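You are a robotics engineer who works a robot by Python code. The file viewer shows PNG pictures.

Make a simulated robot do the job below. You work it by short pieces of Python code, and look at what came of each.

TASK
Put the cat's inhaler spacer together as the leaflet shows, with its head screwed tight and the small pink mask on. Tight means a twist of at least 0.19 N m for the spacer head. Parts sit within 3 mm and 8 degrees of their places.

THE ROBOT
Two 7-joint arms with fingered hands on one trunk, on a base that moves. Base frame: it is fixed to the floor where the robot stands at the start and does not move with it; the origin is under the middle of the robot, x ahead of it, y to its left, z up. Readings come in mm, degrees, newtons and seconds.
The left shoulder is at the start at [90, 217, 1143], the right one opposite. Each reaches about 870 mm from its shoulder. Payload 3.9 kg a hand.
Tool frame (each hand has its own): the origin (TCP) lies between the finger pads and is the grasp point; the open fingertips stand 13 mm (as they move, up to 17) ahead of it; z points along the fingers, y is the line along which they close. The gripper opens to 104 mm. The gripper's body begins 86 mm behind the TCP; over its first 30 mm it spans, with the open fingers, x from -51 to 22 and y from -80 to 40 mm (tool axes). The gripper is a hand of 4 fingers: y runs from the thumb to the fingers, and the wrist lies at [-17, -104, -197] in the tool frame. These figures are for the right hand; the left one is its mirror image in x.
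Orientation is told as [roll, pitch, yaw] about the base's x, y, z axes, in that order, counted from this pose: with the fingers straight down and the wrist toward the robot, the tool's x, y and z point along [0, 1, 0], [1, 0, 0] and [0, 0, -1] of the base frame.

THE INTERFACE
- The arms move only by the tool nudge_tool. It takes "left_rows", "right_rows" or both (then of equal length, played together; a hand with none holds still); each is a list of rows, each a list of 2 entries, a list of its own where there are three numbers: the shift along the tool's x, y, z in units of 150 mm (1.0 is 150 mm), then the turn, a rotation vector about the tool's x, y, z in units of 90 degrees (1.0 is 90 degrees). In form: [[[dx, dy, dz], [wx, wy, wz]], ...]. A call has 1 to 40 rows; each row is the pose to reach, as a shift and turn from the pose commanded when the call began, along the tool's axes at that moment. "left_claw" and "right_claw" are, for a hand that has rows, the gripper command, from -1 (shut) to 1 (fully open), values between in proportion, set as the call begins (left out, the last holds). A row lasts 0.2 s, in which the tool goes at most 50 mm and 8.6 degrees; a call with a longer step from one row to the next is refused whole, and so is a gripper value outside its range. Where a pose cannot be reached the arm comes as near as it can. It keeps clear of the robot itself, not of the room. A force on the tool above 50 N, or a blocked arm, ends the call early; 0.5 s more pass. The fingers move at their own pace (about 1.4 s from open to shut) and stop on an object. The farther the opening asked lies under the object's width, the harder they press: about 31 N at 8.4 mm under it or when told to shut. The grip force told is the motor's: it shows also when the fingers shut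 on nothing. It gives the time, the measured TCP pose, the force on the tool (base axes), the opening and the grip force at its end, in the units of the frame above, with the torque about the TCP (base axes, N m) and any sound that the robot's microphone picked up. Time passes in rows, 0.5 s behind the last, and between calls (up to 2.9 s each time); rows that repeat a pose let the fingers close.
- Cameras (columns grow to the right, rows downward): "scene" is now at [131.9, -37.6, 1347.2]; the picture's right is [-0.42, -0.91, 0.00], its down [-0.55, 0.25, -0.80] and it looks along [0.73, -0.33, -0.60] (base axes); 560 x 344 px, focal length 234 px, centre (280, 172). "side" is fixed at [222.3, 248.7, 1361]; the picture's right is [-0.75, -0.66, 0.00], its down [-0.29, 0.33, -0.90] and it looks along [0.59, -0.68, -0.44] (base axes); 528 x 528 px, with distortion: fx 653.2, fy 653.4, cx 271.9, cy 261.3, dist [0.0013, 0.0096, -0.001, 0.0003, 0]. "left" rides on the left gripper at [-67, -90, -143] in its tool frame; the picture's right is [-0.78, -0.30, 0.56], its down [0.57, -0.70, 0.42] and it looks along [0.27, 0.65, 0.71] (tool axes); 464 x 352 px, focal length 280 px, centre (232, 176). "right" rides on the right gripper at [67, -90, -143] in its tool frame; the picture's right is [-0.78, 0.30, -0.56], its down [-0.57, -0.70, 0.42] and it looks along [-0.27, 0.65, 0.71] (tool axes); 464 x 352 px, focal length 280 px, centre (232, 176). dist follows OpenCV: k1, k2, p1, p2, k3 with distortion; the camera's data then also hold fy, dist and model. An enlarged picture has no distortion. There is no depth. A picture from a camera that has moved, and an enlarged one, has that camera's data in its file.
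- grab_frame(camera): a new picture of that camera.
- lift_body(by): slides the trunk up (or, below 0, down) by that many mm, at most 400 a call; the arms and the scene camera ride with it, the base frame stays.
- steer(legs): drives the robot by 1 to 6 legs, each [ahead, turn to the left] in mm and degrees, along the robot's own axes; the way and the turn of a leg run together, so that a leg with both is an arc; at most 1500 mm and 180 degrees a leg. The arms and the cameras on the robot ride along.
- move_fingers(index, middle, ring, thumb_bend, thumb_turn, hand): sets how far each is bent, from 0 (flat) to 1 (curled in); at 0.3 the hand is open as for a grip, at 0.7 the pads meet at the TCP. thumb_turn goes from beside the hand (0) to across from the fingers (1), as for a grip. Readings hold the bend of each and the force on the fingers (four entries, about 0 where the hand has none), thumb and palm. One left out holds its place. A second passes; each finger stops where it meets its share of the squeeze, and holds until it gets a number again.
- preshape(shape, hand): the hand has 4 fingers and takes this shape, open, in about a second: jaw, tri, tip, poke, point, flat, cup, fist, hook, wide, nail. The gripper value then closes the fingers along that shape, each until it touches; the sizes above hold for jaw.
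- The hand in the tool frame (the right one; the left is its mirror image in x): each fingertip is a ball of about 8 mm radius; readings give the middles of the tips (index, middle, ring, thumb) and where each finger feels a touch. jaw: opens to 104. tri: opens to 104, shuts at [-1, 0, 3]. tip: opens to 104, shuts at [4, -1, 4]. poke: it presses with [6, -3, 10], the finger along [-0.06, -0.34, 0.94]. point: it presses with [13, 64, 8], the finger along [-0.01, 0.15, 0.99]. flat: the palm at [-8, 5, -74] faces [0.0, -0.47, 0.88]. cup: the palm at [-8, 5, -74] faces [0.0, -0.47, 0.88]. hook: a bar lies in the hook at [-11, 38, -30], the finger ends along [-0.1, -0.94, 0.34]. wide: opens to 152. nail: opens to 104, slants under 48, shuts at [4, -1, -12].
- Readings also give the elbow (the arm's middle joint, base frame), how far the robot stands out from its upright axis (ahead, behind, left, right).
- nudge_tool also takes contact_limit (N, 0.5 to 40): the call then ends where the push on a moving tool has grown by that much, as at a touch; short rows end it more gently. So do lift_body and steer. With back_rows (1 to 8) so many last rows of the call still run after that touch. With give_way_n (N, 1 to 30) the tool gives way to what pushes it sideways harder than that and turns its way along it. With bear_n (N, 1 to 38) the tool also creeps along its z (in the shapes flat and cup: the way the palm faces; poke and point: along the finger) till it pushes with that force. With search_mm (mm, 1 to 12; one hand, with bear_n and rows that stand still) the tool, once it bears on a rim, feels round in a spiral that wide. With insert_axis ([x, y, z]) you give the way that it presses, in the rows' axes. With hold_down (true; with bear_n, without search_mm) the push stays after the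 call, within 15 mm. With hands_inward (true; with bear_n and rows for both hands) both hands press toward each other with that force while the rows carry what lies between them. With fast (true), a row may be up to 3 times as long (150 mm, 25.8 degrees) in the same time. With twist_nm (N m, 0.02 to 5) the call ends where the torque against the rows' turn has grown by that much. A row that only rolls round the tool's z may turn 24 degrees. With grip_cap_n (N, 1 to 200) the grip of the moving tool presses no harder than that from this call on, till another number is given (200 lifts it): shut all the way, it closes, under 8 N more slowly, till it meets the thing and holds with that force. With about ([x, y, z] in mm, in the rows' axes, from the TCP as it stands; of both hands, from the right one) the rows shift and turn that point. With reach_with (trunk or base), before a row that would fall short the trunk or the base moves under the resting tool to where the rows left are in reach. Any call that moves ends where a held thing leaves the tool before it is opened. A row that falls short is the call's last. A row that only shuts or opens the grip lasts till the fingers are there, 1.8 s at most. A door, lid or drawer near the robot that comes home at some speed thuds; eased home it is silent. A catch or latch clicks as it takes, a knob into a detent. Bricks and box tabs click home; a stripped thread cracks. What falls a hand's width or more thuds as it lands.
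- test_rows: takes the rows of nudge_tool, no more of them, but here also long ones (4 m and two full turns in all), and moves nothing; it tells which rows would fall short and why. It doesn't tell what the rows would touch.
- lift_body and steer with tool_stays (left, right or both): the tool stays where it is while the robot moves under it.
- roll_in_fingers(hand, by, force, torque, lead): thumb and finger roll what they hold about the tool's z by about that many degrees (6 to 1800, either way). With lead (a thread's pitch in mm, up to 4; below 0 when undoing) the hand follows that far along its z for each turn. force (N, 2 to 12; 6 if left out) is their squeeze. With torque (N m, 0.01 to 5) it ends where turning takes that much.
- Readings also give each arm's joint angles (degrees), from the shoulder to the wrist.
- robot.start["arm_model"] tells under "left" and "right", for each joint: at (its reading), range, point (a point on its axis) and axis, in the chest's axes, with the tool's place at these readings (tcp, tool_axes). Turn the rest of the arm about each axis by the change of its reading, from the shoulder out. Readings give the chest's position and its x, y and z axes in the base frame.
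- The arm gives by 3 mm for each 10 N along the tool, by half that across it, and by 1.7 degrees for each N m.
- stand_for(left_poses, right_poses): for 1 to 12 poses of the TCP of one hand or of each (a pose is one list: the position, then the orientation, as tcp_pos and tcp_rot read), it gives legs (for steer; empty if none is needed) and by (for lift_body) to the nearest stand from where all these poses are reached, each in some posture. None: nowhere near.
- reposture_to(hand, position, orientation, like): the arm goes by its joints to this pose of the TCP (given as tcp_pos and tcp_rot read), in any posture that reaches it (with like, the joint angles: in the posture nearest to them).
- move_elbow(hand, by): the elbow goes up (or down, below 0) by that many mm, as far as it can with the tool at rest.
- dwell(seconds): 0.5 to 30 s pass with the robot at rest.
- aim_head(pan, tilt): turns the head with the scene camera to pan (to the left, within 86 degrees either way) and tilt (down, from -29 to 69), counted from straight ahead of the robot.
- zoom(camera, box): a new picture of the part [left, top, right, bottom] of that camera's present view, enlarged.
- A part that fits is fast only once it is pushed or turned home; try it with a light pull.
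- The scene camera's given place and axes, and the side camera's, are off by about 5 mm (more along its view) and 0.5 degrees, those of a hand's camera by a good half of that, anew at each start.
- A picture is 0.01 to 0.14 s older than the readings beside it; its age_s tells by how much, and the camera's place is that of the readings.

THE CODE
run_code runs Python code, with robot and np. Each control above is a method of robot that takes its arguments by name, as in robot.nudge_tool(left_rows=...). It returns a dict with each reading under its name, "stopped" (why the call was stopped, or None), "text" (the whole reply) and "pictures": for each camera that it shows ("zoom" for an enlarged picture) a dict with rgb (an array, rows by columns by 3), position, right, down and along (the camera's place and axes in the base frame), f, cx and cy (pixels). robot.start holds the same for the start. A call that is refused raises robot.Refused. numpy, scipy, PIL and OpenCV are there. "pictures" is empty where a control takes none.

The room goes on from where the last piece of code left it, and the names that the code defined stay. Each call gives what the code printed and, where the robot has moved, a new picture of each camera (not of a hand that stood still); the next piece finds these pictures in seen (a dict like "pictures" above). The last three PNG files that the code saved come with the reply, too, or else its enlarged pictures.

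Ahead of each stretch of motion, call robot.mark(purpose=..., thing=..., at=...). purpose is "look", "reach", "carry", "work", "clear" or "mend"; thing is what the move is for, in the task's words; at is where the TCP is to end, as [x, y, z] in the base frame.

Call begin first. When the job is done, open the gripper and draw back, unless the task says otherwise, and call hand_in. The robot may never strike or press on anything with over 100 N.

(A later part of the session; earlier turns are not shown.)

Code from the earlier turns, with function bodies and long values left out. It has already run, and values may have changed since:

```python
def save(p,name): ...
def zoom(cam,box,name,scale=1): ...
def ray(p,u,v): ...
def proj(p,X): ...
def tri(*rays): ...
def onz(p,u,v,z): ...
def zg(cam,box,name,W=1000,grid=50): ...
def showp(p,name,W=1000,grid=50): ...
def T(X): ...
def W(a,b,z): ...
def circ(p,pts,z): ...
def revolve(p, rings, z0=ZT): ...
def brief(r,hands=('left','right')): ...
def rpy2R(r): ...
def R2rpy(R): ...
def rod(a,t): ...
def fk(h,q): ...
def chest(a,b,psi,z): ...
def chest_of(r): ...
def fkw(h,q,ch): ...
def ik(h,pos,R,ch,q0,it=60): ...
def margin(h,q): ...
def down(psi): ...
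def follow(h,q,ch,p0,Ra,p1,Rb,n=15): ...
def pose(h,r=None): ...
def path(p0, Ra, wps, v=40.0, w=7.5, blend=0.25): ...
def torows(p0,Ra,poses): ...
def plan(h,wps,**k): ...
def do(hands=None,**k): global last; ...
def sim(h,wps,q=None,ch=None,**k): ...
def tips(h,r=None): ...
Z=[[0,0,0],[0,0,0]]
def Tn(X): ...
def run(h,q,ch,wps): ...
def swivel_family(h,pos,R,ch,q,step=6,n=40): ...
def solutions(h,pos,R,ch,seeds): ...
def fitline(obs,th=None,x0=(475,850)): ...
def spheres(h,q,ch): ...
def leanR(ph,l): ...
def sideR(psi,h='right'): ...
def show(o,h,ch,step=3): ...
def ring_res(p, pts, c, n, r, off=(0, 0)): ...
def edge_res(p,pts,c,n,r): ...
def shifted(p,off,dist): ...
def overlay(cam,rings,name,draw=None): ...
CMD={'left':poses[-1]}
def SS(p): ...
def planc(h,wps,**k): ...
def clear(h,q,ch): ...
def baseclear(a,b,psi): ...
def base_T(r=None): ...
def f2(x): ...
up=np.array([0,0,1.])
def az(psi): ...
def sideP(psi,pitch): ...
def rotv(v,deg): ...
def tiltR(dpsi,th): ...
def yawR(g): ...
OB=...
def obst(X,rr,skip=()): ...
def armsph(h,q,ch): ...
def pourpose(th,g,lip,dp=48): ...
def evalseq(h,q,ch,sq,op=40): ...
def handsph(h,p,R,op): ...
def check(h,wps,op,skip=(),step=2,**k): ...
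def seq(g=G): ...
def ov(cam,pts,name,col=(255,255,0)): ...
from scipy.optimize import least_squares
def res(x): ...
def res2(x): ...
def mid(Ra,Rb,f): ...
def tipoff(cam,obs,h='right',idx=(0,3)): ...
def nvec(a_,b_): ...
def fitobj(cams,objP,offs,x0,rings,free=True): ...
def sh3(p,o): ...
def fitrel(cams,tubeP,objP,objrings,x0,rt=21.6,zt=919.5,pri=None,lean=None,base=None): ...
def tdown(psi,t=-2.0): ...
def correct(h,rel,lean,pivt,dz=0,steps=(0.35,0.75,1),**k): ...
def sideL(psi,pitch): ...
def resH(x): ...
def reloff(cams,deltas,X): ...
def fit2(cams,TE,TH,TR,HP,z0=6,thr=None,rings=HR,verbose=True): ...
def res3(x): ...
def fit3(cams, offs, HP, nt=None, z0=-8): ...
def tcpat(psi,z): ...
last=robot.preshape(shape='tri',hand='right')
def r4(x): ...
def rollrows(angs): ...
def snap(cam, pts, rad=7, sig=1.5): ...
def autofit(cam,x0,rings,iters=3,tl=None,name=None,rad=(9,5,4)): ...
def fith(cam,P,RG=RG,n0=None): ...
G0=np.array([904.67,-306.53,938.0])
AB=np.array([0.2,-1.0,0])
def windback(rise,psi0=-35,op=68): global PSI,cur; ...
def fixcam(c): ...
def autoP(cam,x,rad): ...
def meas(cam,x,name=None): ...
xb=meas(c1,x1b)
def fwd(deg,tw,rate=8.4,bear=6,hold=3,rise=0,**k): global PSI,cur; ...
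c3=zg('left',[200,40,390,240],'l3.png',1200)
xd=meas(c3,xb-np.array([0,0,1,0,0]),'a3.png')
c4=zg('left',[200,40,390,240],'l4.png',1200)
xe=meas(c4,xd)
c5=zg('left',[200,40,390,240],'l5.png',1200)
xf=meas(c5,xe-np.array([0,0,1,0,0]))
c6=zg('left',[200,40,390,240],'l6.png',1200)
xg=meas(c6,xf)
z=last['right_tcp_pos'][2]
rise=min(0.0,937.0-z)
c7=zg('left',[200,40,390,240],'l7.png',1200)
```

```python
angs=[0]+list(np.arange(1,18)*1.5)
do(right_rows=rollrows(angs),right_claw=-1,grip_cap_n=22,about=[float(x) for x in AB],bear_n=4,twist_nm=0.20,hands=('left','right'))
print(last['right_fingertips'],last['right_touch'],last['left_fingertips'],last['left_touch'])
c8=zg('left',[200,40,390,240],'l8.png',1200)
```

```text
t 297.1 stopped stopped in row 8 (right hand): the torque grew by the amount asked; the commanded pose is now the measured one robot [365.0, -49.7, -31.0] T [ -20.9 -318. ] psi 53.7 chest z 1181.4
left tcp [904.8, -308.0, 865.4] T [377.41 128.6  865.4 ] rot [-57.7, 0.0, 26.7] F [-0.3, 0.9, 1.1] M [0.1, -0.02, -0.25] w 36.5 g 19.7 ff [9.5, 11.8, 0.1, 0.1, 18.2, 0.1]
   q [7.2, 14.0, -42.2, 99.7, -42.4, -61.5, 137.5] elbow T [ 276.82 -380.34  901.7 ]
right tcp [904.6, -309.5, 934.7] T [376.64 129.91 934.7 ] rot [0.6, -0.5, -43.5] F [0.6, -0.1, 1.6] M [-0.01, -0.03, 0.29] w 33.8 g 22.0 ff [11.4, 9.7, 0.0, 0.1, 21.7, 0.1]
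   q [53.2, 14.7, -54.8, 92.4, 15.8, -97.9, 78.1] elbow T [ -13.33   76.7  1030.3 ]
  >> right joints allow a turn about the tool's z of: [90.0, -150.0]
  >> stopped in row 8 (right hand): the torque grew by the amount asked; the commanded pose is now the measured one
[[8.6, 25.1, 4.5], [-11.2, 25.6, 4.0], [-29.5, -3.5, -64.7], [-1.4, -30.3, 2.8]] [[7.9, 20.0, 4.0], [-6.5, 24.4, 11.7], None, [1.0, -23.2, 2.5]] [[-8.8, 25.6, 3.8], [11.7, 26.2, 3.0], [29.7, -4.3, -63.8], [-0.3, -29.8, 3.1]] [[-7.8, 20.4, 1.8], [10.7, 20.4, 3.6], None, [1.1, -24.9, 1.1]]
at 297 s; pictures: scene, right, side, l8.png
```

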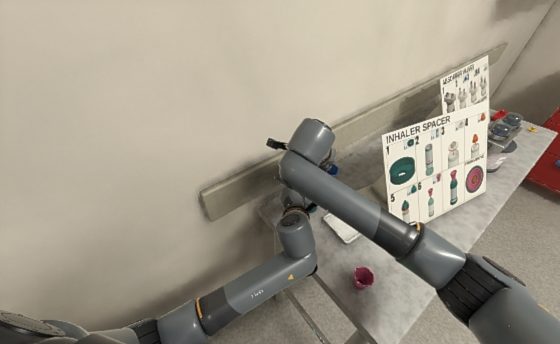

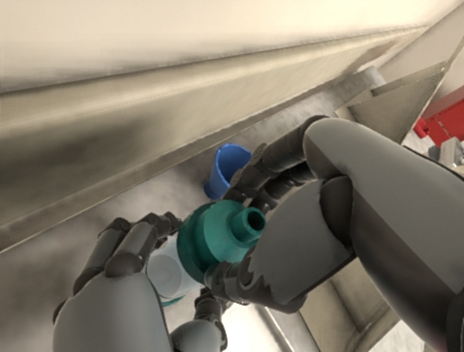

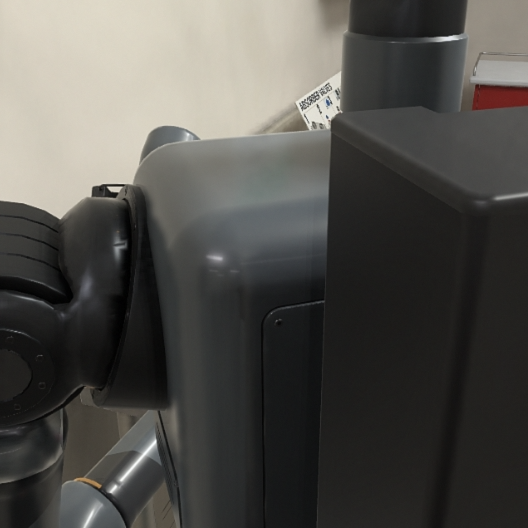

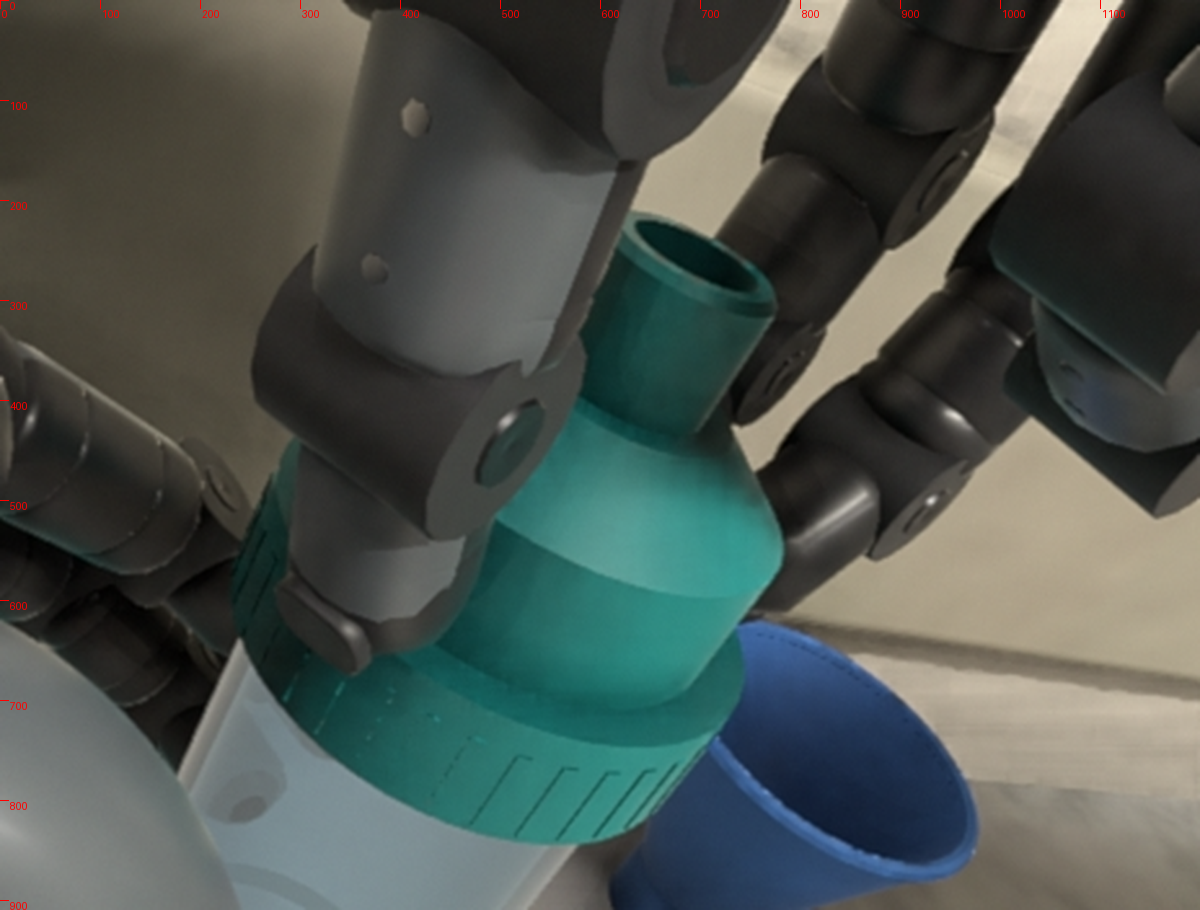

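```python
CMD['right']=pose('right')
OB.pop('head',None); OB['tube']=(np.array([377.,128.]),27,960)
sp=zg('scene',[342,258,384,296],'sp.png',1000)
for psi in (10,20,30,40):
    p0,Ra=CMD['right']
    wps=[(p0+up*55,Ra),(W(300,105,1000),down((66+psi)/2+5)),(W(135,64,930),down(psi)),(W(124.5,62.4,890),down(psi)),(W(124.5,62.4,816),down(psi))]
    print('psi',psi); check('right',wps,70,step=3)
```

```text
psi 10
[376. 130. 944.] m 16 e 0.0 {'tube': 5} arm {}
[337. 117. 995.] m 13 e 0.0 {'tube': 23} arm {}
[246.  92. 977.] m 13 e 0.0 {} arm {}
[140.  83. 909.] m 1 e 0.056 {} arm {}
[125.  62. 826.] m 5 e 0.0 {'pink': 5, 'table': 13, 'tray': 42} arm {}
[125.  62. 816.] m 6 e 0.0 {'pink': -2, 'table': 3, 'tray': 39} arm {}
psi 20
[376. 130. 944.] m 16 e 0.0 {'tube': 5} arm {}
[331. 115. 996.] m 11 e 0.0 {'tube': 24} arm {}
[234.  89. 972.] m 11 e 0.0 {} arm {}
[135.  81. 900.] m 1 e 0.074 {'pink': 42} arm {}
[125.  62. 825.] m 5 e 0.0 {'pink': 5, 'table': 13, 'tray': 40} arm {}
[125.  62. 816.] m 7 e 0.0 {'pink': -2, 'table': 3, 'tray': 36} arm {}
psi 30
[376. 130. 944.] m 16 e 0.0 {'tube': 5} arm {}
[317. 111. 996.] m 10 e 0.0 {'tube': 24} arm {}
[209.  82. 961.] m 6 e 0.0 {} arm {}
[124.  70. 877.] m 1 e 0.059 {'pink': 23} arm {}
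[125.  62. 816.] m 7 e 0.0 {'pink': -2, 'table': 3, 'tray': 37} arm {}
[125.  62. 816.] m 7 e 0.0 {'pink': -2, 'table': 3, 'tray': 37} arm {}
psi 40
[376. 130. 944.] m 16 e 0.0 {'tube': 5} arm {}
[317. 111. 996.] m 7 e 0.0 {'tube': 24} arm {}
[209.  82. 961.] m 7 e 0.0 {} arm {}
[125.  69. 881.] m 1 e 0.046 {'pink': 25} arm {}
[125.  62. 816.] m 8 e 0.0 {'pink': -2, 'table': 3, 'tray': 37} arm {}
[125.  62. 816.] m 8 e 0.0 {'pink': -2, 'table': 3, 'tray': 37} arm {}
at 297 s; pictures: sp.png
```

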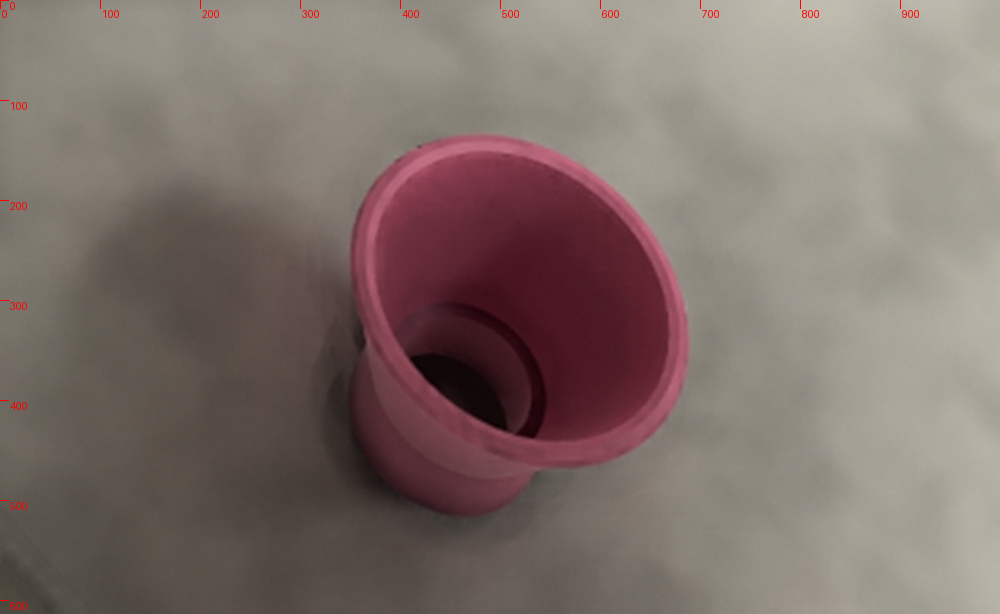

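```python
rim=snap(sp,[(352,250),(365,200),(400,160),(440,140),(480,135),(540,146),(600,180),(650,235),(680,295),(689,345),(678,400),(645,442),(600,464),(560,468),(500,455),(450,426),(400,381),(370,330)],6)
bot=snap(sp,[(351,420),(362,455),(390,487),(425,508),(460,516),(495,510),(520,495)],6)
def rs(x): return np.r_[ring_res(sp,rim,W(x[0],x[1],800.5+x[2]),up,x[3]),ring_res(sp,bot,W(x[0],x[1],800.5),up,x[4])]
s=least_squares(rs,[124,62,47,23.5,14]); print(s.x,np.abs(s.fun).max())
p0,Ra=CMD['right']
for psi in (0,20,40,55):
    wps=[(p0+up*55,Ra),(W(310,112,995),down((66+psi)/2+8)),(W(170,80,895),down(psi)),(W(124.5,62.4,868),down(psi)),(W(124.5,62.4,816),down(psi))]
    print('psi',psi); check('right',wps,70,step=2)
    rows,end=planc('right',wps); print(robot.test_rows(right_rows=rows)['text'])
```

```text
[124.68  61.24  45.68  23.4   13.73] 1.0790028836452636
psi 0
[376. 130. 944.] m 16 e 0.0 {'tube': 5} arm {}
[363. 126. 988.] m 12 e 0.0 {'tube': 18} arm {}
[325. 116. 993.] m 16 e 0.0 {'tube': 21} arm {}
[279. 105. 973.] m 20 e 0.0 {'tube': 22} arm {}
[228.  93. 936.] m 12 e 0.0 {} arm {}
[176.  81. 900.] m 6 e 0.0 {'pink': 40} arm {}
[129.  64. 853.] m 3 e 0.0 {'pink': 5, 'table': 40} arm {}
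[125.  62. 816.] m 7 e 0.0 {'pink': -2, 'table': 3, 'tray': 44} arm {}
[125.  62. 816.] m 7 e 0.0 {'pink': -2, 'table': 3, 'tray': 44} arm {}
every row is in reach
right fingertips at the last pose, as now bent (base frame): [[665.0, -324.0, 812.0], [673.0, -343.0, 812.0], [653.0, -372.0, 881.0], [618.0, -355.0, 813.0]]
psi 20
[376. 130. 944.] m 16 e 0.0 {'tube': 5} arm {}
[357. 125. 988.] m 11 e 0.0 {'tube': 17} arm {}
[297. 109. 983.] m 14 e 0.0 {'tube': 17} arm {}
[236.  95. 942.] m 13 e 0.0 {} arm {}
[175.  80. 899.] m 4 e 0.0 {'pink': 39} arm {}
[129.  64. 852.] m 1 e 0.0 {'pink': 6, 'table': 39} arm {}
[125.  62. 816.] m 5 e 0.0 {'pink': -2, 'table': 3, 'tray': 36} arm {}
[125.  62. 816.] m 5 e 0.0 {'pink': -2, 'table': 3, 'tray': 36} arm {}
every row is in reach
right fingertips at the last pose, as now bent (base frame): [[670.0, -332.0, 812.0], [672.0, -352.0, 812.0], [642.0, -372.0, 881.0], [615.0, -344.0, 813.0]]
psi 40
[376. 130. 944.] m 16 e 0.0 {'tube': 5} arm {}
[355. 124. 988.] m 10 e 0.0 {'tube': 16} arm {}
[291. 108. 980.] m 8 e 0.0 {'tube': 23} arm {}
[232.  94. 939.] m 14 e 0.0 {} arm {}
[172.  79. 898.] m 4 e 0.0 {'pink': 38} arm {}
[128.  64. 851.] m 2 e 0.0 {'pink': 7, 'table': 38} arm {}
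[125.  62. 816.] m 6 e 0.0 {'pink': -2, 'table': 3, 'tray': 37} arm {}
[125.  62. 816.] m 6 e 0.0 {'pink': -2, 'table': 3, 'tray': 37} arm {}
every row is in reach
right fingertips at the last pose, as now bent (base frame): [[672.0, -341.0, 812.0], [667.0, -361.0, 812.0], [632.0, -370.0, 881.0], [616.0, -334.0, 813.0]]
psi 55
[376. 130. 944.] m 16 e 0.0 {'tube': 5} arm {}
[355. 124. 988.] m 9 e 0.0 {'tube': 16} arm {}
[291. 108. 980.] m 3 e 0.0 {'tube': 28} arm {}
[232.  94. 939.] m 8 e 0.0 {} arm {}
[172.  79. 898.] m 6 e 0.0 {'pink': 38} arm {}
[128.  64. 851.] m 3 e 0.0 {'pink': 7, 'table': 38} arm {}
[125.  62. 816.] m 7 e 0.0 {'pink': -2, 'table': 3, 'tray': 37} arm {}
[125.  62. 816.] m 7 e 0.0 {'pink': -2, 'table': 3, 'tray': 37} arm {}
every row is in reach
right fingertips at the last pose, as now bent (base frame): [[671.0, -348.0, 812.0], [661.0, -366.0, 812.0], [626.0, -365.0, 881.0], [619.0, -327.0, 813.0]]
at 297 s; pictures: scene, side
```

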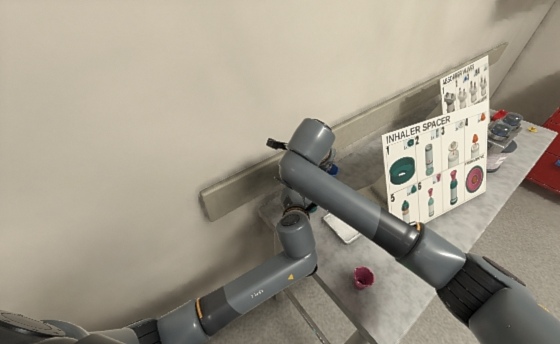

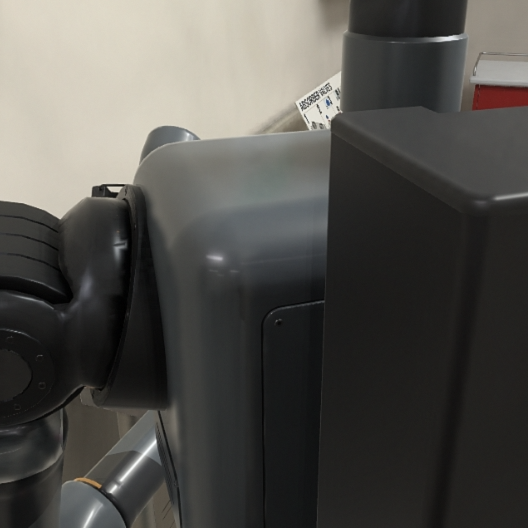

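```python
p0,Ra=CMD['right']; psi=10
robot.mark(purpose='clear',thing='spacer head',at=[float(x) for x in p0+up*60])
wps=[(p0+up*60,Ra),(W(310,112,1000),down(48)),(W(172,80,902),down(psi)),(W(124.5,61,870),down(psi))]
rows,end=planc('right',wps)
robot.mark(purpose='reach',thing='small pink mask',at=[float(x) for x in W(124.5,61,815.5)])
do(right_rows=[Z,Z]+rows,right_claw=72/52-1,hands=('left','right')); CMD['right']=end
c9=zg('left',[200,40,390,240],'l9.png',1200); xi=meas(c9,xg-np.array([0,0,0.7,0,0]))
s9=zg('scene',[285,155,345,235],'s9.png',1300)
r9=zg('right',[140,150,330,330],'r9.png',1200)
print(last['right_fingertips'])
```

```text
t 301.7 stopped None robot [365.0, -49.7, -31.1] T [ -20.9 -318. ] psi 53.8 chest z 1181.2
left tcp [903.4, -307.9, 864.1] T [376.15 127.97 864.1 ] rot [-57.6, 0.2, 27.1] F [-0.5, -1.1, 1.3] M [0.0, 0.03, 0.0] w 36.4 g 19.7 ff [9.0, 11.1, 0.1, 0.0, 20.0, 0.0]
   q [7.3, 13.7, -42.3, 99.6, -42.7, -61.9, 137.7] elbow T [ 274.23 -377.52  898.8 ]
right tcp [644.5, -340.9, 869.4] T [124.57  58.51 869.4 ] rot [-0.1, -0.3, 12.5] F [0.4, 0.1, -0.9] M [0.0, 0.05, -0.01] w 72.1 g 0.0 ff [0.0, 0.0, 0.0, 0.1, 0.1, 0.0]
   q [-5.6, 37.2, -28.6, 143.9, 28.2, -78.0, 6.1] elbow T [-295.25  -39.17  942.2 ]
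  >> right joints allow a turn about the tool's z of: [100.0, -230.0]
head [373.52 128.53 910.98] [ 1.28 -0.69] rms 0.164 tube [371.41 127.59] 1.39
[[10.1, 43.0, 2.9], [-11.3, 44.0, 4.0], [-29.9, -7.6, -54.1], [0.3, -45.0, 3.1]]
at 302 s; pictures: scene, right, side, l9.png, s9.png, r9.png
```

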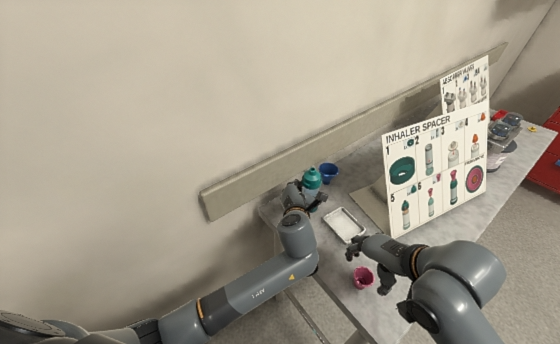

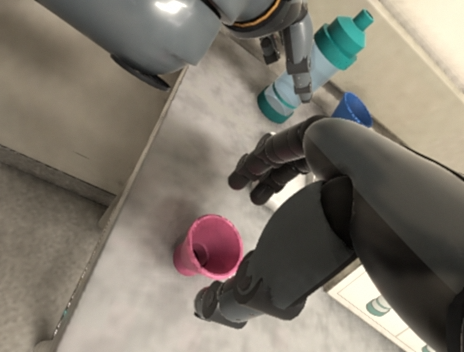

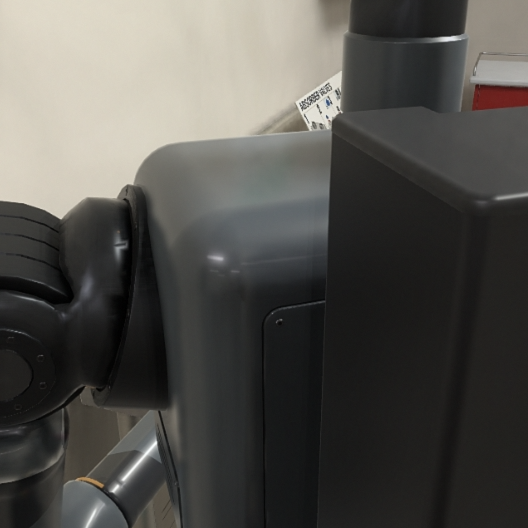

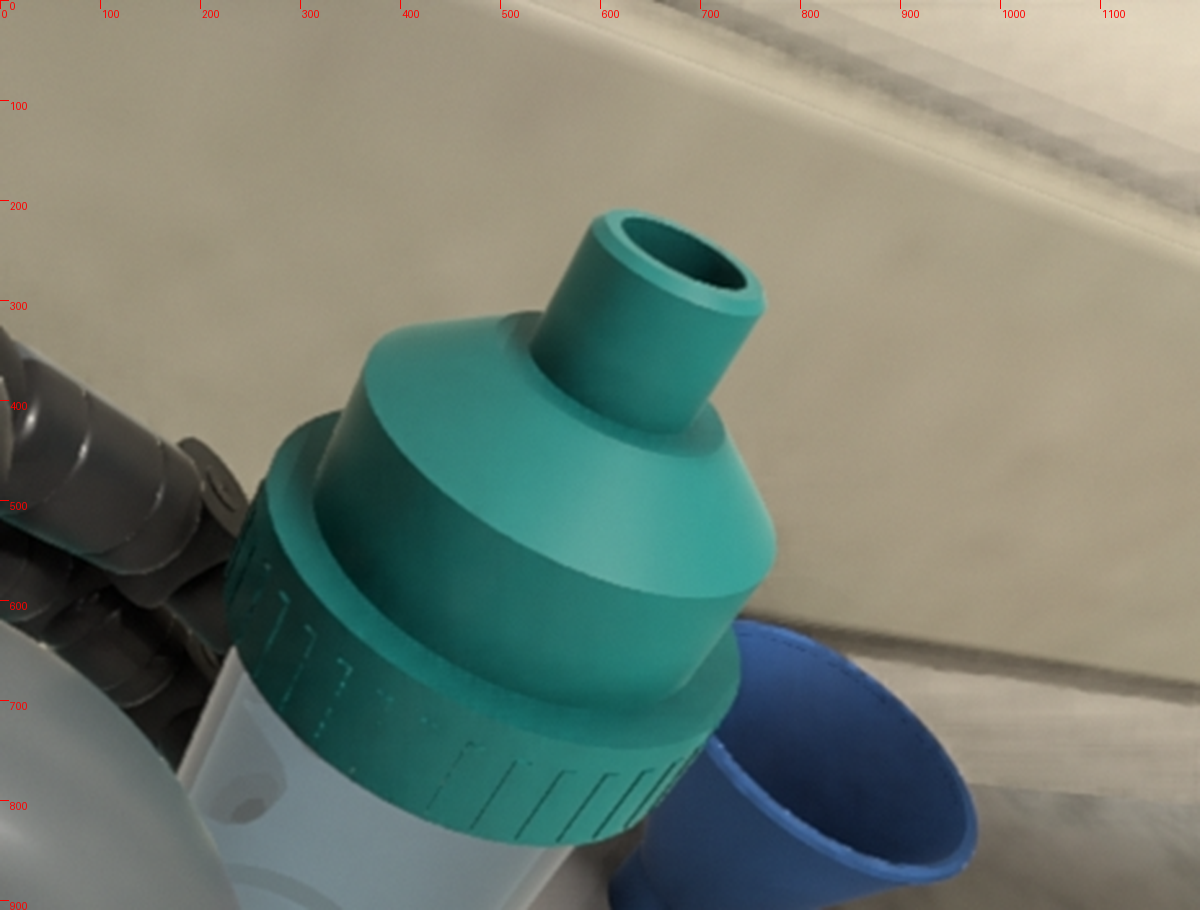

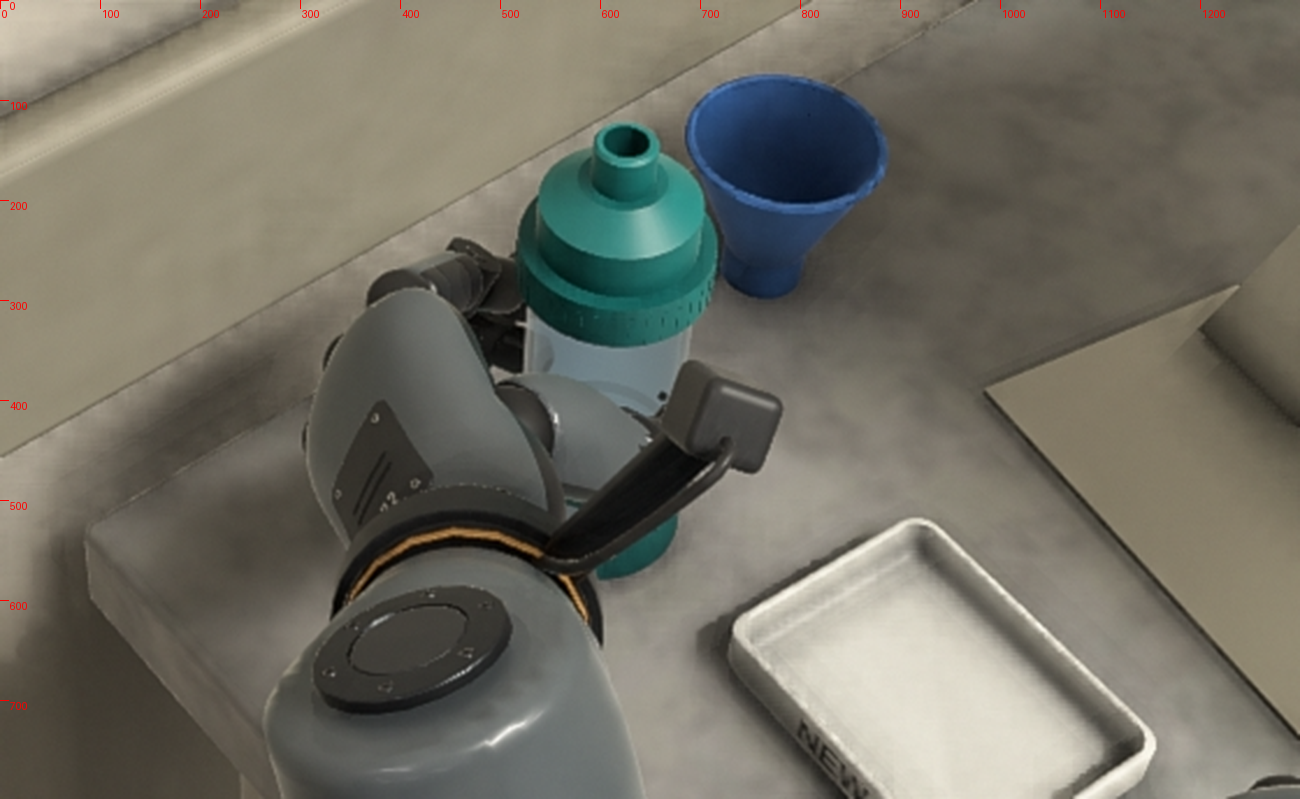

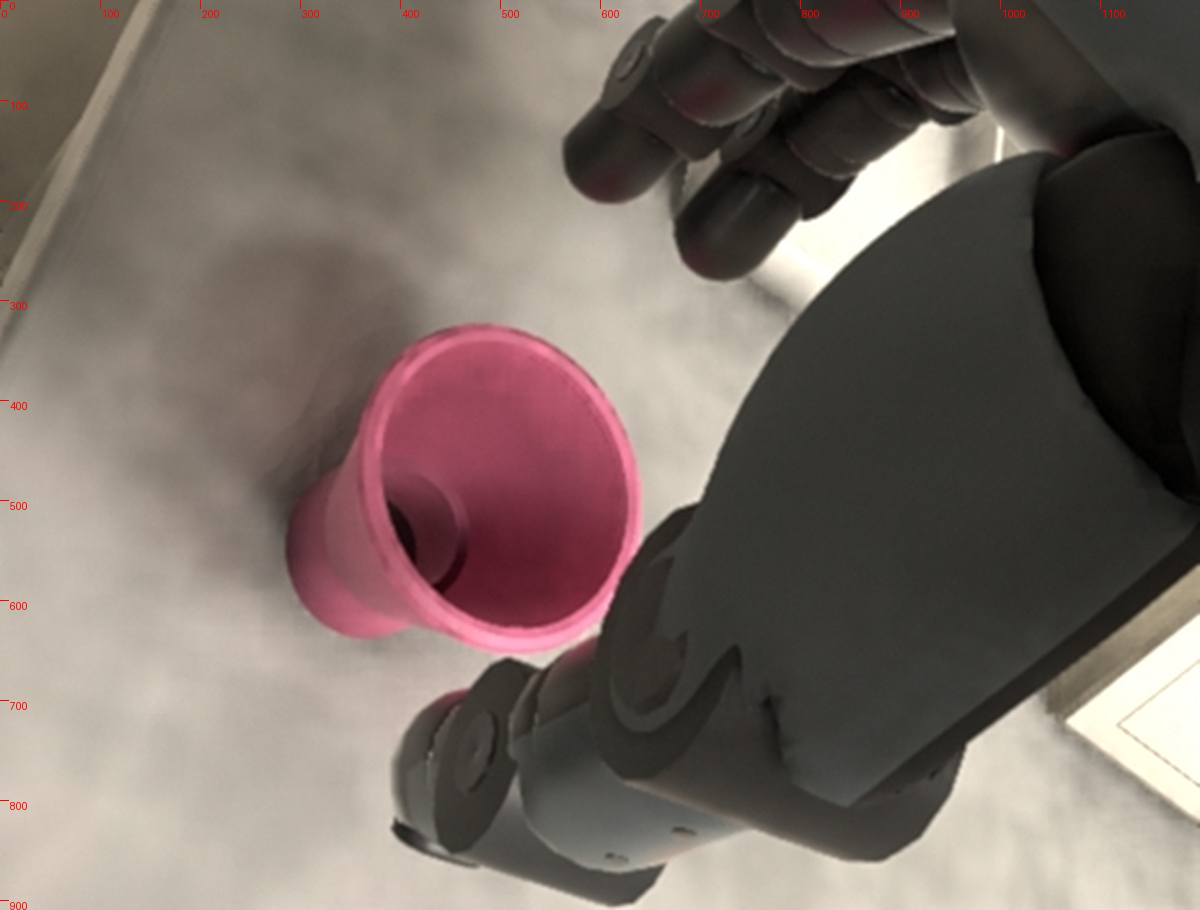

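```python
side9=zg('right',[240,0,400,130],'side9.png',1300)
rim=snap(r9,[(360,450),(372,400),(400,358),(440,332),(480,324),(530,333),(575,363),(615,410),(637,470),(641,520),(628,570),(590,625),(555,647),(515,652),(470,642),(425,612),(390,570),(367,510)],6)
bot=snap(r9,[(305,495),(291,520),(286,550),(294,585),(315,616),(345,635),(375,637)],6)
o,oo=tipoff(r9,[(607,157),(722,236),(450,770)],idx=(0,1,3)); print('tipoff',o,oo)
cam=sh3(r9,[-2.4,-2.5,-3]); print(tipoff(cam,[(607,157),(722,236),(450,770)],idx=(0,1,3)))
for cam in (r9,sh3(r9,[-2.4,-2.5,-3]),sh3(r9,[o[0],o[1],-1.5])):
    def rs(x): return np.r_[ring_res(cam,rim,W(x[0],x[1],800.5+x[2]),up,x[3]),ring_res(cam,bot,W(x[0],x[1],800.5),up,x[4])]
    s=least_squares(rs,[124,62,47,23.5,14],loss='soft_l1',f_scale=0.2); p,R=pose('right'); print(s.x,np.abs(s.fun).max(),'tool',R.T@(W(s.x[0],s.x[1],800.5)-p))
print(T(CMD['right'][0]))
```

```text
tipoff [-1.63 -1.65] [array([-0.91, -2.65]), array([-2.  , -2.64]), array([-1.99,  0.33])]
(array([0.75, 0.3 ]), [array([ 1.45, -0.21]), array([ 0.11, -0.36]), array([0.7 , 1.48])])
[123.46  63.01  46.1   22.69  13.13] 1.1585461117661806 tool [-4.51 -0.66 68.91]
[123.96  59.58  46.5   22.89  13.25] 1.1688545428556925 tool [-1.05 -0.77 68.9 ]
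[123.94  60.73  46.29  22.78  13.18] 1.1633068426152868 tool [-2.18 -0.59 68.9 ]
[124.5  61.  870. ]
at 302 s; pictures: side9.png
```

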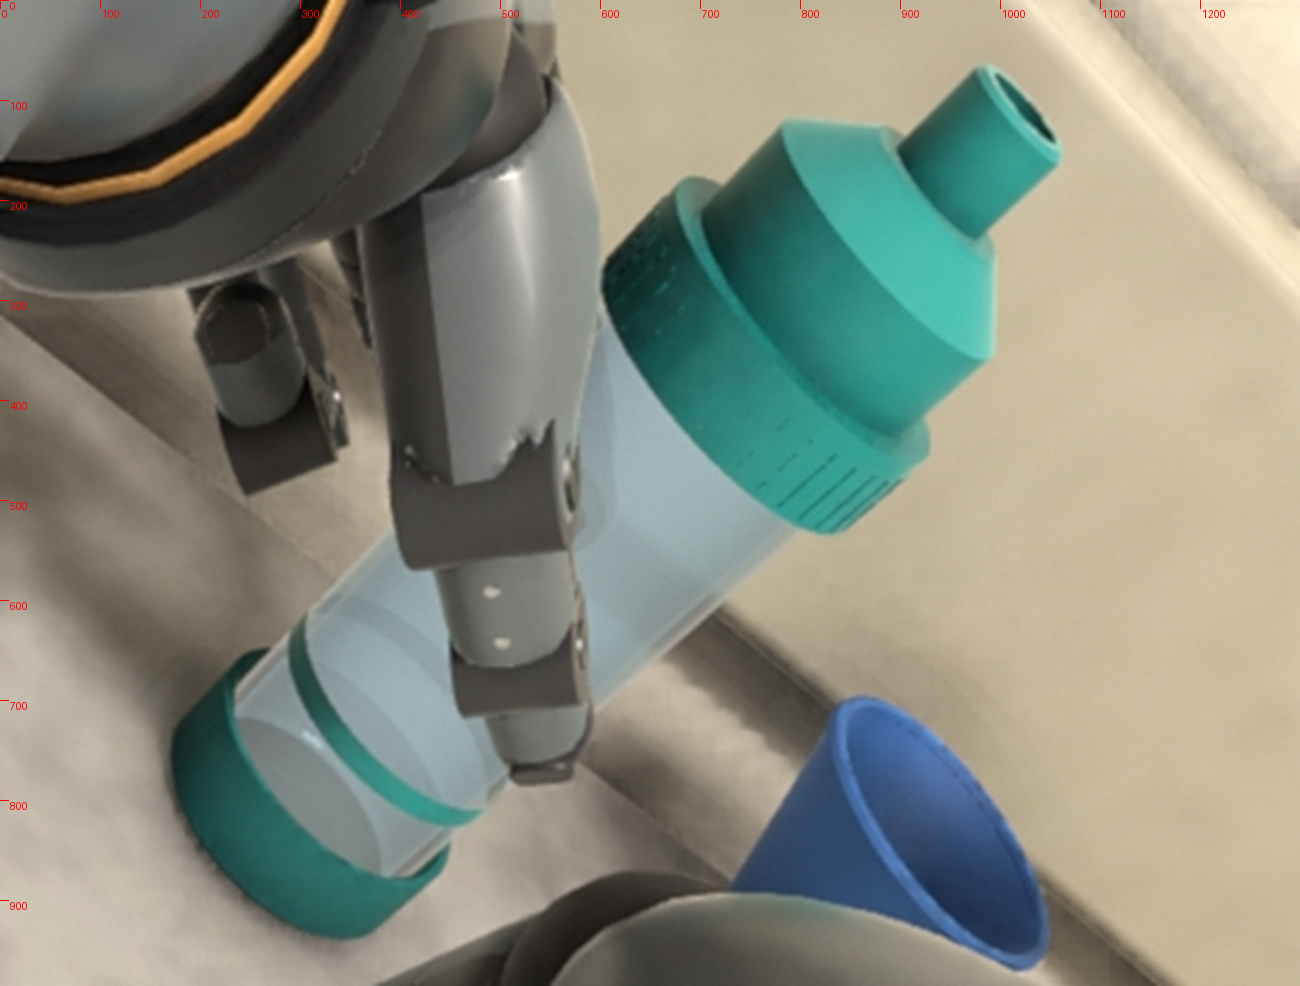

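```python
p0,Ra=CMD['right']; tgt=p0+Ra@np.array([-0.5,-1.0,0]); tgt[2]=815.6
rows,end=planc('right',[(tgt,Ra)],v=18)
do(right_rows=rows); CMD['right']=end
assert not last['stopped'] and abs(last['right_wrist_force'][2])<5
do(right_rows=[Z,Z,Z,Z],right_claw=-1,grip_cap_n=18)
print(last['right_fingertips'],last['right_touch'])
r10=zg('right',[170,160,330,310],'r10.png',1200)
s10=zg('scene',[335,250,395,300],'s10.png',1100)
```

```text
t 303.5 stopped None robot [365.0, -49.7, -31.1] T [ -20.9 -318. ] psi 53.8 chest z 1181.2
right tcp [644.5, -341.9, 814.3] T [124.19  59.43 814.3 ] rot [-0.3, 0.0, 12.5] F [-0.1, 0.8, 0.4] M [-0.01, 0.01, -0.01] w 72.1 g 0.1 ff [0.0, 0.0, 0.1, 0.0, 0.0, 0.0]
   q [-9.4, 37.1, -32.1, 137.3, 24.0, -68.9, 3.2] elbow T [-303.87  -57.96  942.6 ]
  >> right joints allow a turn about the tool's z of: [90.0, -170.0]
t 306.8 stopped None robot [365.0, -49.7, -31.1] T [ -20.9 -318. ] psi 53.8 chest z 1181.2
right tcp [644.7, -341.8, 814.7] T [124.41  59.41 814.7 ] rot [-0.3, 0.0, 12.5] F [-0.4, 0.2, -0.8] M [0.02, 0.01, 0.02] w 16.2 g 16.7 ff [8.5, 7.6, 0.1, 0.0, 15.5, 0.1]
   q [-9.4, 37.1, -32.1, 137.4, 24.0, -68.9, 3.2] elbow T [-303.87  -57.96  942.6 ]
  >> right joints allow a turn about the tool's z of: [90.0, -170.0]
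[[8.0, 15.3, 3.8], [-10.9, 11.5, 4.0], [-29.6, -5.8, -63.5], [-0.5, -20.6, 2.7]] [[6.5, 10.3, 3.8], [-7.5, 7.7, 3.9], None, [0.1, -15.6, 2.9]]
at 307 s; pictures: scene, right, side, r10.png, s10.png
```

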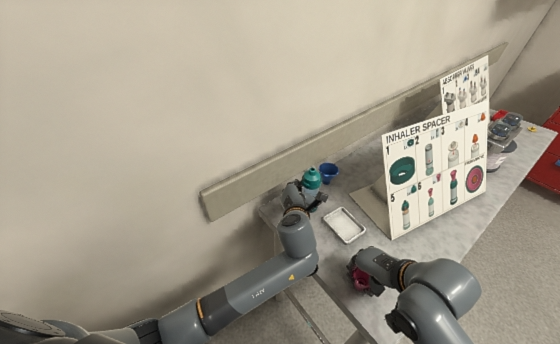

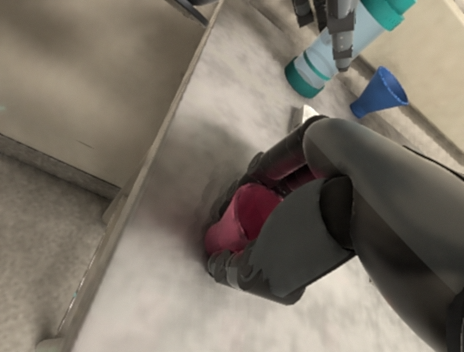

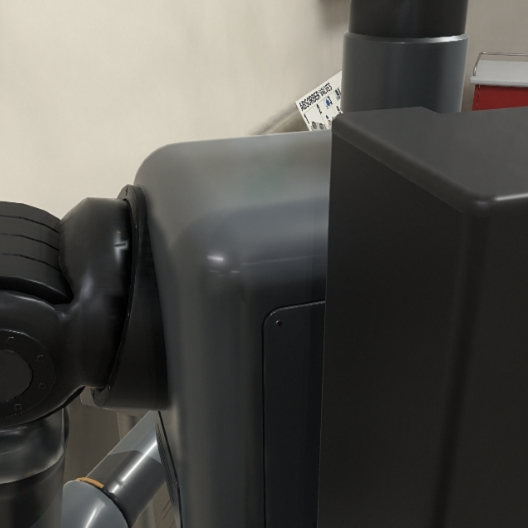

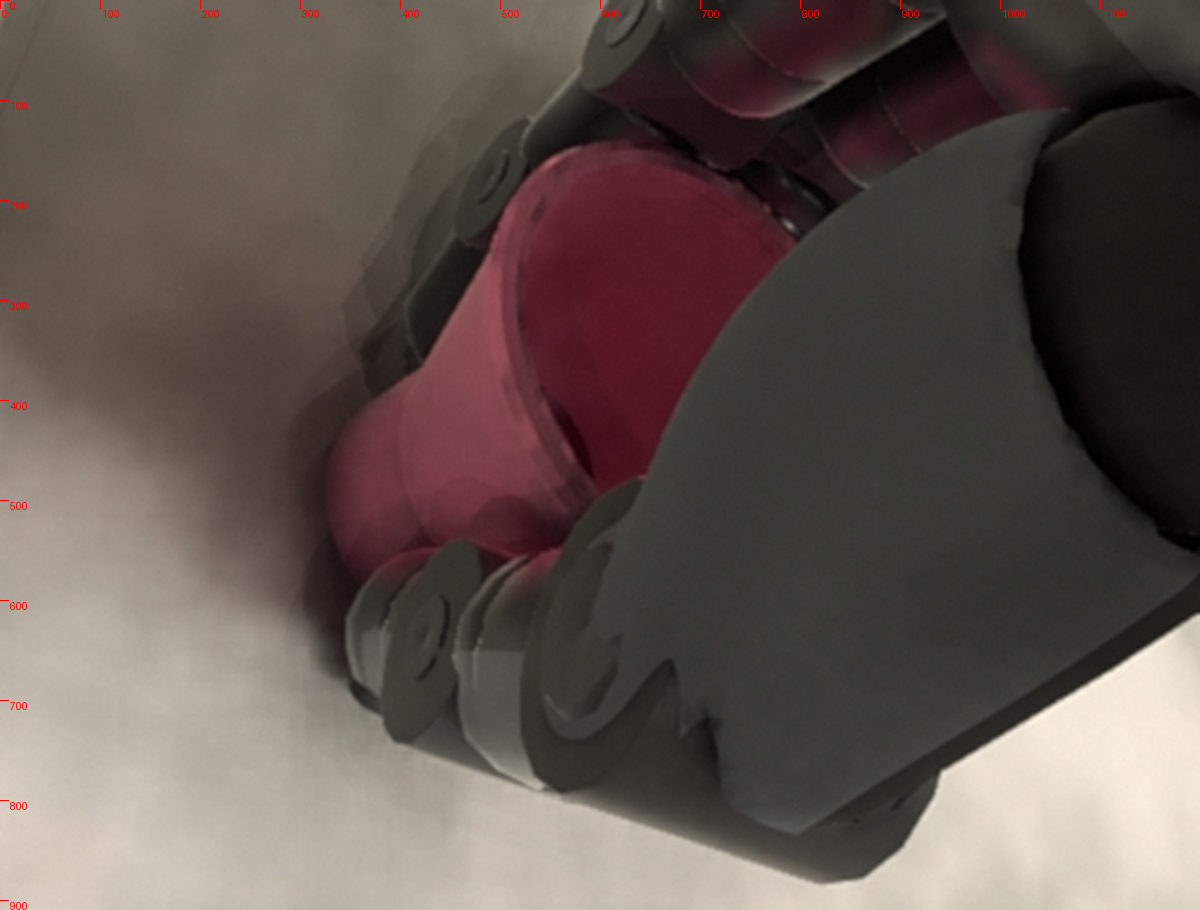

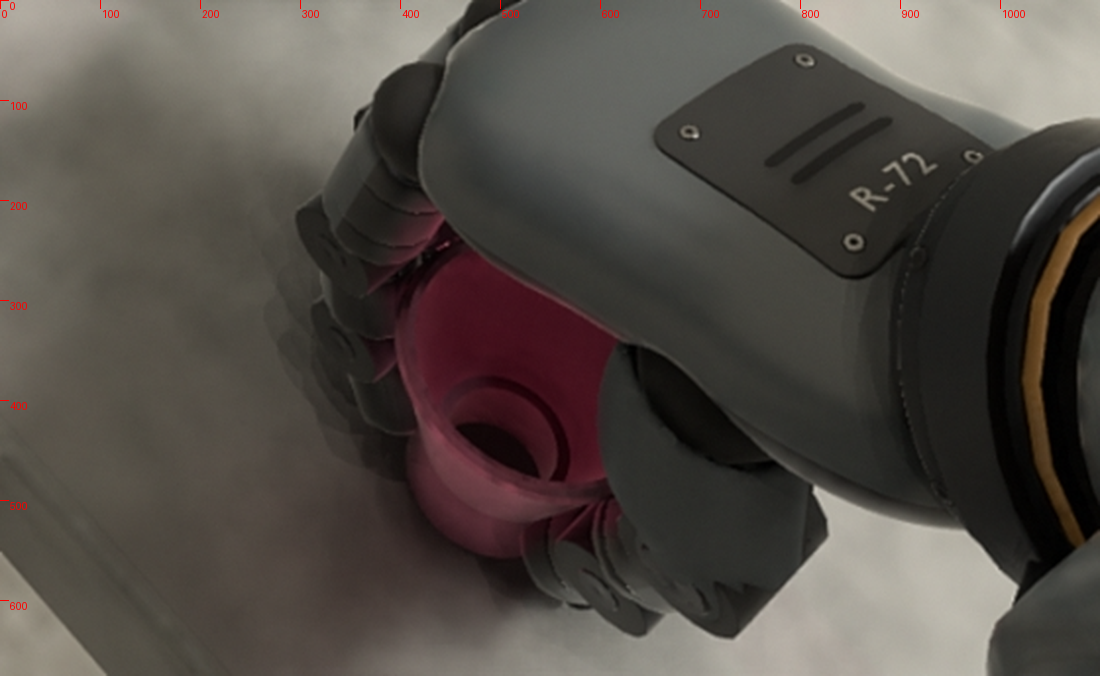

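```python
rim=snap(r10,[(491,255),(500,215),(525,178),(560,153),(600,141),(640,143),(690,157),(740,185),(780,222)],5)
bot=snap(r10,[(345,425),(331,455),(326,490),(331,525),(343,555),(356,576)],5)
nk=snap(r10,[(410,395),(401,430),(403,465),(412,500),(428,528)],5)
cam=sh3(r10,[-2.4,-2.5,-3]); p,R=pose('right')
def rs(x):
    c=p+R@x[:3]; n=-R@np.array([x[3],x[4],1]); n/=np.linalg.norm(n)
    return np.r_[ring_res(cam,rim,c+n*46.3,n,23.0),ring_res(cam,bot,c,n,13.4),ring_res(cam,nk,c+n*x[5],n,13.4),(x[2]-14)*0.5,x[3:5]*5]
s=least_squares(rs,[1,-2,14,.001,.001,15],x_scale=[1,1,1,.02,.02,1]); print(s.x,np.degrees(s.x[3:5]),np.abs(s.fun).max())
tp=np.array(last['right_fingertips'])[[0,1,3],:2]; sol=np.linalg.solve(np.c_[2*tp,np.ones(3)],(tp**2).sum(1)); print('tips centre',sol[:2],np.sqrt(sol[2]+sol[:2]@sol[:2]))
AXH=G0+down(-35)@np.array([0.2,-1.0,0]); print('axis',T(AXH))
p0,Ra=CMD['right']; OB.pop('pink',None)
mo=np.r_[(s.x[:2]+sol[:2])/2,0]
pre=AXH-down(-35)@mo; pre[2]=982
wps=[(p0+up*35,Ra),(W(190,82,910),down(0)),(W(300,108,995),down(-25)),(pre+up*16,down(-35)),(pre,down(-35))]
check('right',wps,20,step=1); rows,end=planc('right',wps); print(robot.test_rows(right_rows=rows)['text'])
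```

```text
[-0.12 -2.67 13.96 -0.03 -0.02 15.71] [-1.46 -0.92] 0.4549906756094059
tips centre [ 1.68 -2.16] 18.568717205912858
axis [376.92 127.61 938.  ]
[123.  60. 823.] m 5 e 0.0 {'table': 11} arm {}
[131.  63. 847.] m 4 e 0.0 {'table': 35} arm {}
[151.  70. 874.] m 5 e 0.0 {} arm {}
[177.  78. 898.] m 8 e 0.0 {} arm {}
[205.  85. 921.] m 12 e 0.0 {} arm {}
[233.  92. 943.] m 18 e 0.0 {} arm {}
[262.  99. 965.] m 25 e 0.0 {} arm {}
[291. 106. 984.] m 25 e 0.0 {'tube': 35} arm {}
[324. 114. 995.] m 25 e 0.0 {'tube': 23} arm {}
[357. 122. 995.] m 26 e 0.0 {'tube': 23} arm {}
[379. 127. 991.] m 27 e 0.0 {'tube': 19} arm {}
[379. 127. 982.] m 28 e 0.0 {'tube': 10} arm {}
[379. 127. 982.] m 28 e 0.0 {'tube': 10} arm {}
every row is in reach
right fingertips at the last pose, as now bent (base frame): [[907.0, -288.0, 978.0], [921.0, -301.0, 978.0], [928.0, -326.0, 1046.0], [894.0, -323.0, 979.0]]
at 307 s; pictures: scene, side
```

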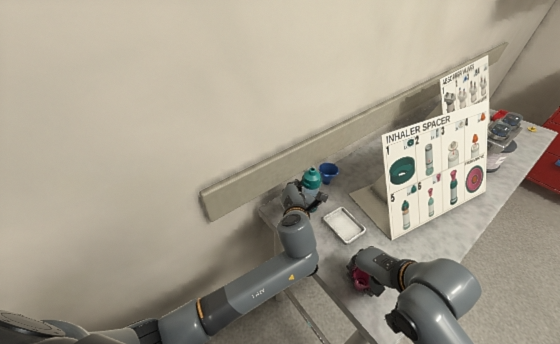

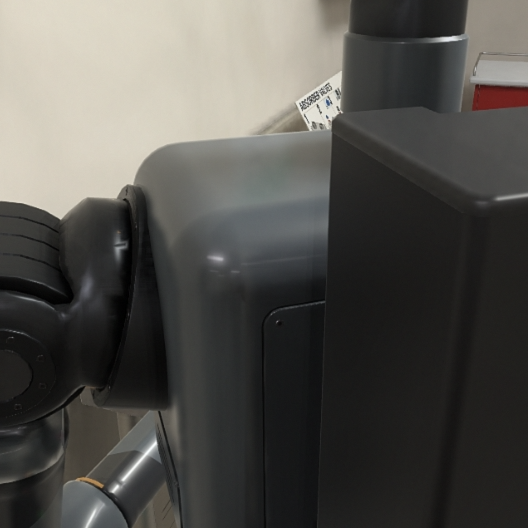

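```python
wps=[(p0+up*35,Ra),(W(190,98,910),down(0)),(W(295,132,995),down(-25)),(pre+up*16,down(-35)),(pre,down(-35))]
check('right',wps,20,step=2)
rows,end=planc('right',wps)
robot.mark(purpose='carry',thing='small pink mask',at=[float(x) for x in pre-up*22])
do(right_rows=rows,hands=('left','right')); CMD['right']=end
print(last['right_fingertips'],last['right_touch'])
l11=zg('left',[235,0,425,150],'l11.png',1200)
r11=zg('right',[165,160,325,310],'r11.png',1200)
s11=zg('scene',[295,143,330,186],'s11.png',1300)
```

```text
[123.  60. 823.] m 5 e 0.0 {'table': 11} arm {}
[150.  76. 874.] m 5 e 0.0 {} arm {}
[202. 101. 920.] m 14 e 0.0 {} arm {}
[258. 120. 965.] m 27 e 0.0 {} arm {}
[321. 130. 995.] m 25 e 0.0 {'tube': 24} arm {}
[379. 127. 991.] m 27 e 0.0 {'tube': 19} arm {}
[379. 127. 982.] m 28 e 0.0 {'tube': 10} arm {}
t 309.7 stopped None robot [365.0, -49.6, -31.1] T [ -20.86 -318.09] psi 53.8 chest z 1181.8
left tcp [903.5, -307.9, 864.1] T [376.24 128.01 864.1 ] rot [-57.6, 0.1, 27.1] F [-0.2, 0.5, 0.5] M [0.06, 0.01, 0.01] w 36.4 g 19.7 ff [8.8, 11.2, 0.0, 0.1, 19.5, 0.1]
   q [7.3, 13.7, -42.3, 99.4, -42.8, -61.8, 137.8] elbow T [ 274.19 -377.42  903.2 ]
right tcp [905.8, -307.7, 982.0] T [378.44 128.71 982.  ] rot [0.0, 0.0, 57.2] F [0.2, 0.4, 0.2] M [0.01, -0.05, 0.0] w 14.5 g 18.2 ff [9.9, 9.4, 0.0, 0.0, 17.5, 0.1]
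   q [58.0, 17.0, -31.4, 81.4, 71.0, -86.9, -33.6] elbow T [ -14.08   98.17 1058.4 ]
  >> right joints allow a turn about the tool's z of: [120.0, -50.0]
[[8.0, 15.3, 3.8], [-10.9, 11.5, 4.0], [-29.9, -4.4, -64.2], [-0.5, -20.6, 2.7]] [[5.7, 10.9, 3.6], [-8.2, 7.5, 3.6], None, [0.3, -14.8, 2.7]]
at 310 s; pictures: scene, right, side, l11.png, r11.png, s11.png
```

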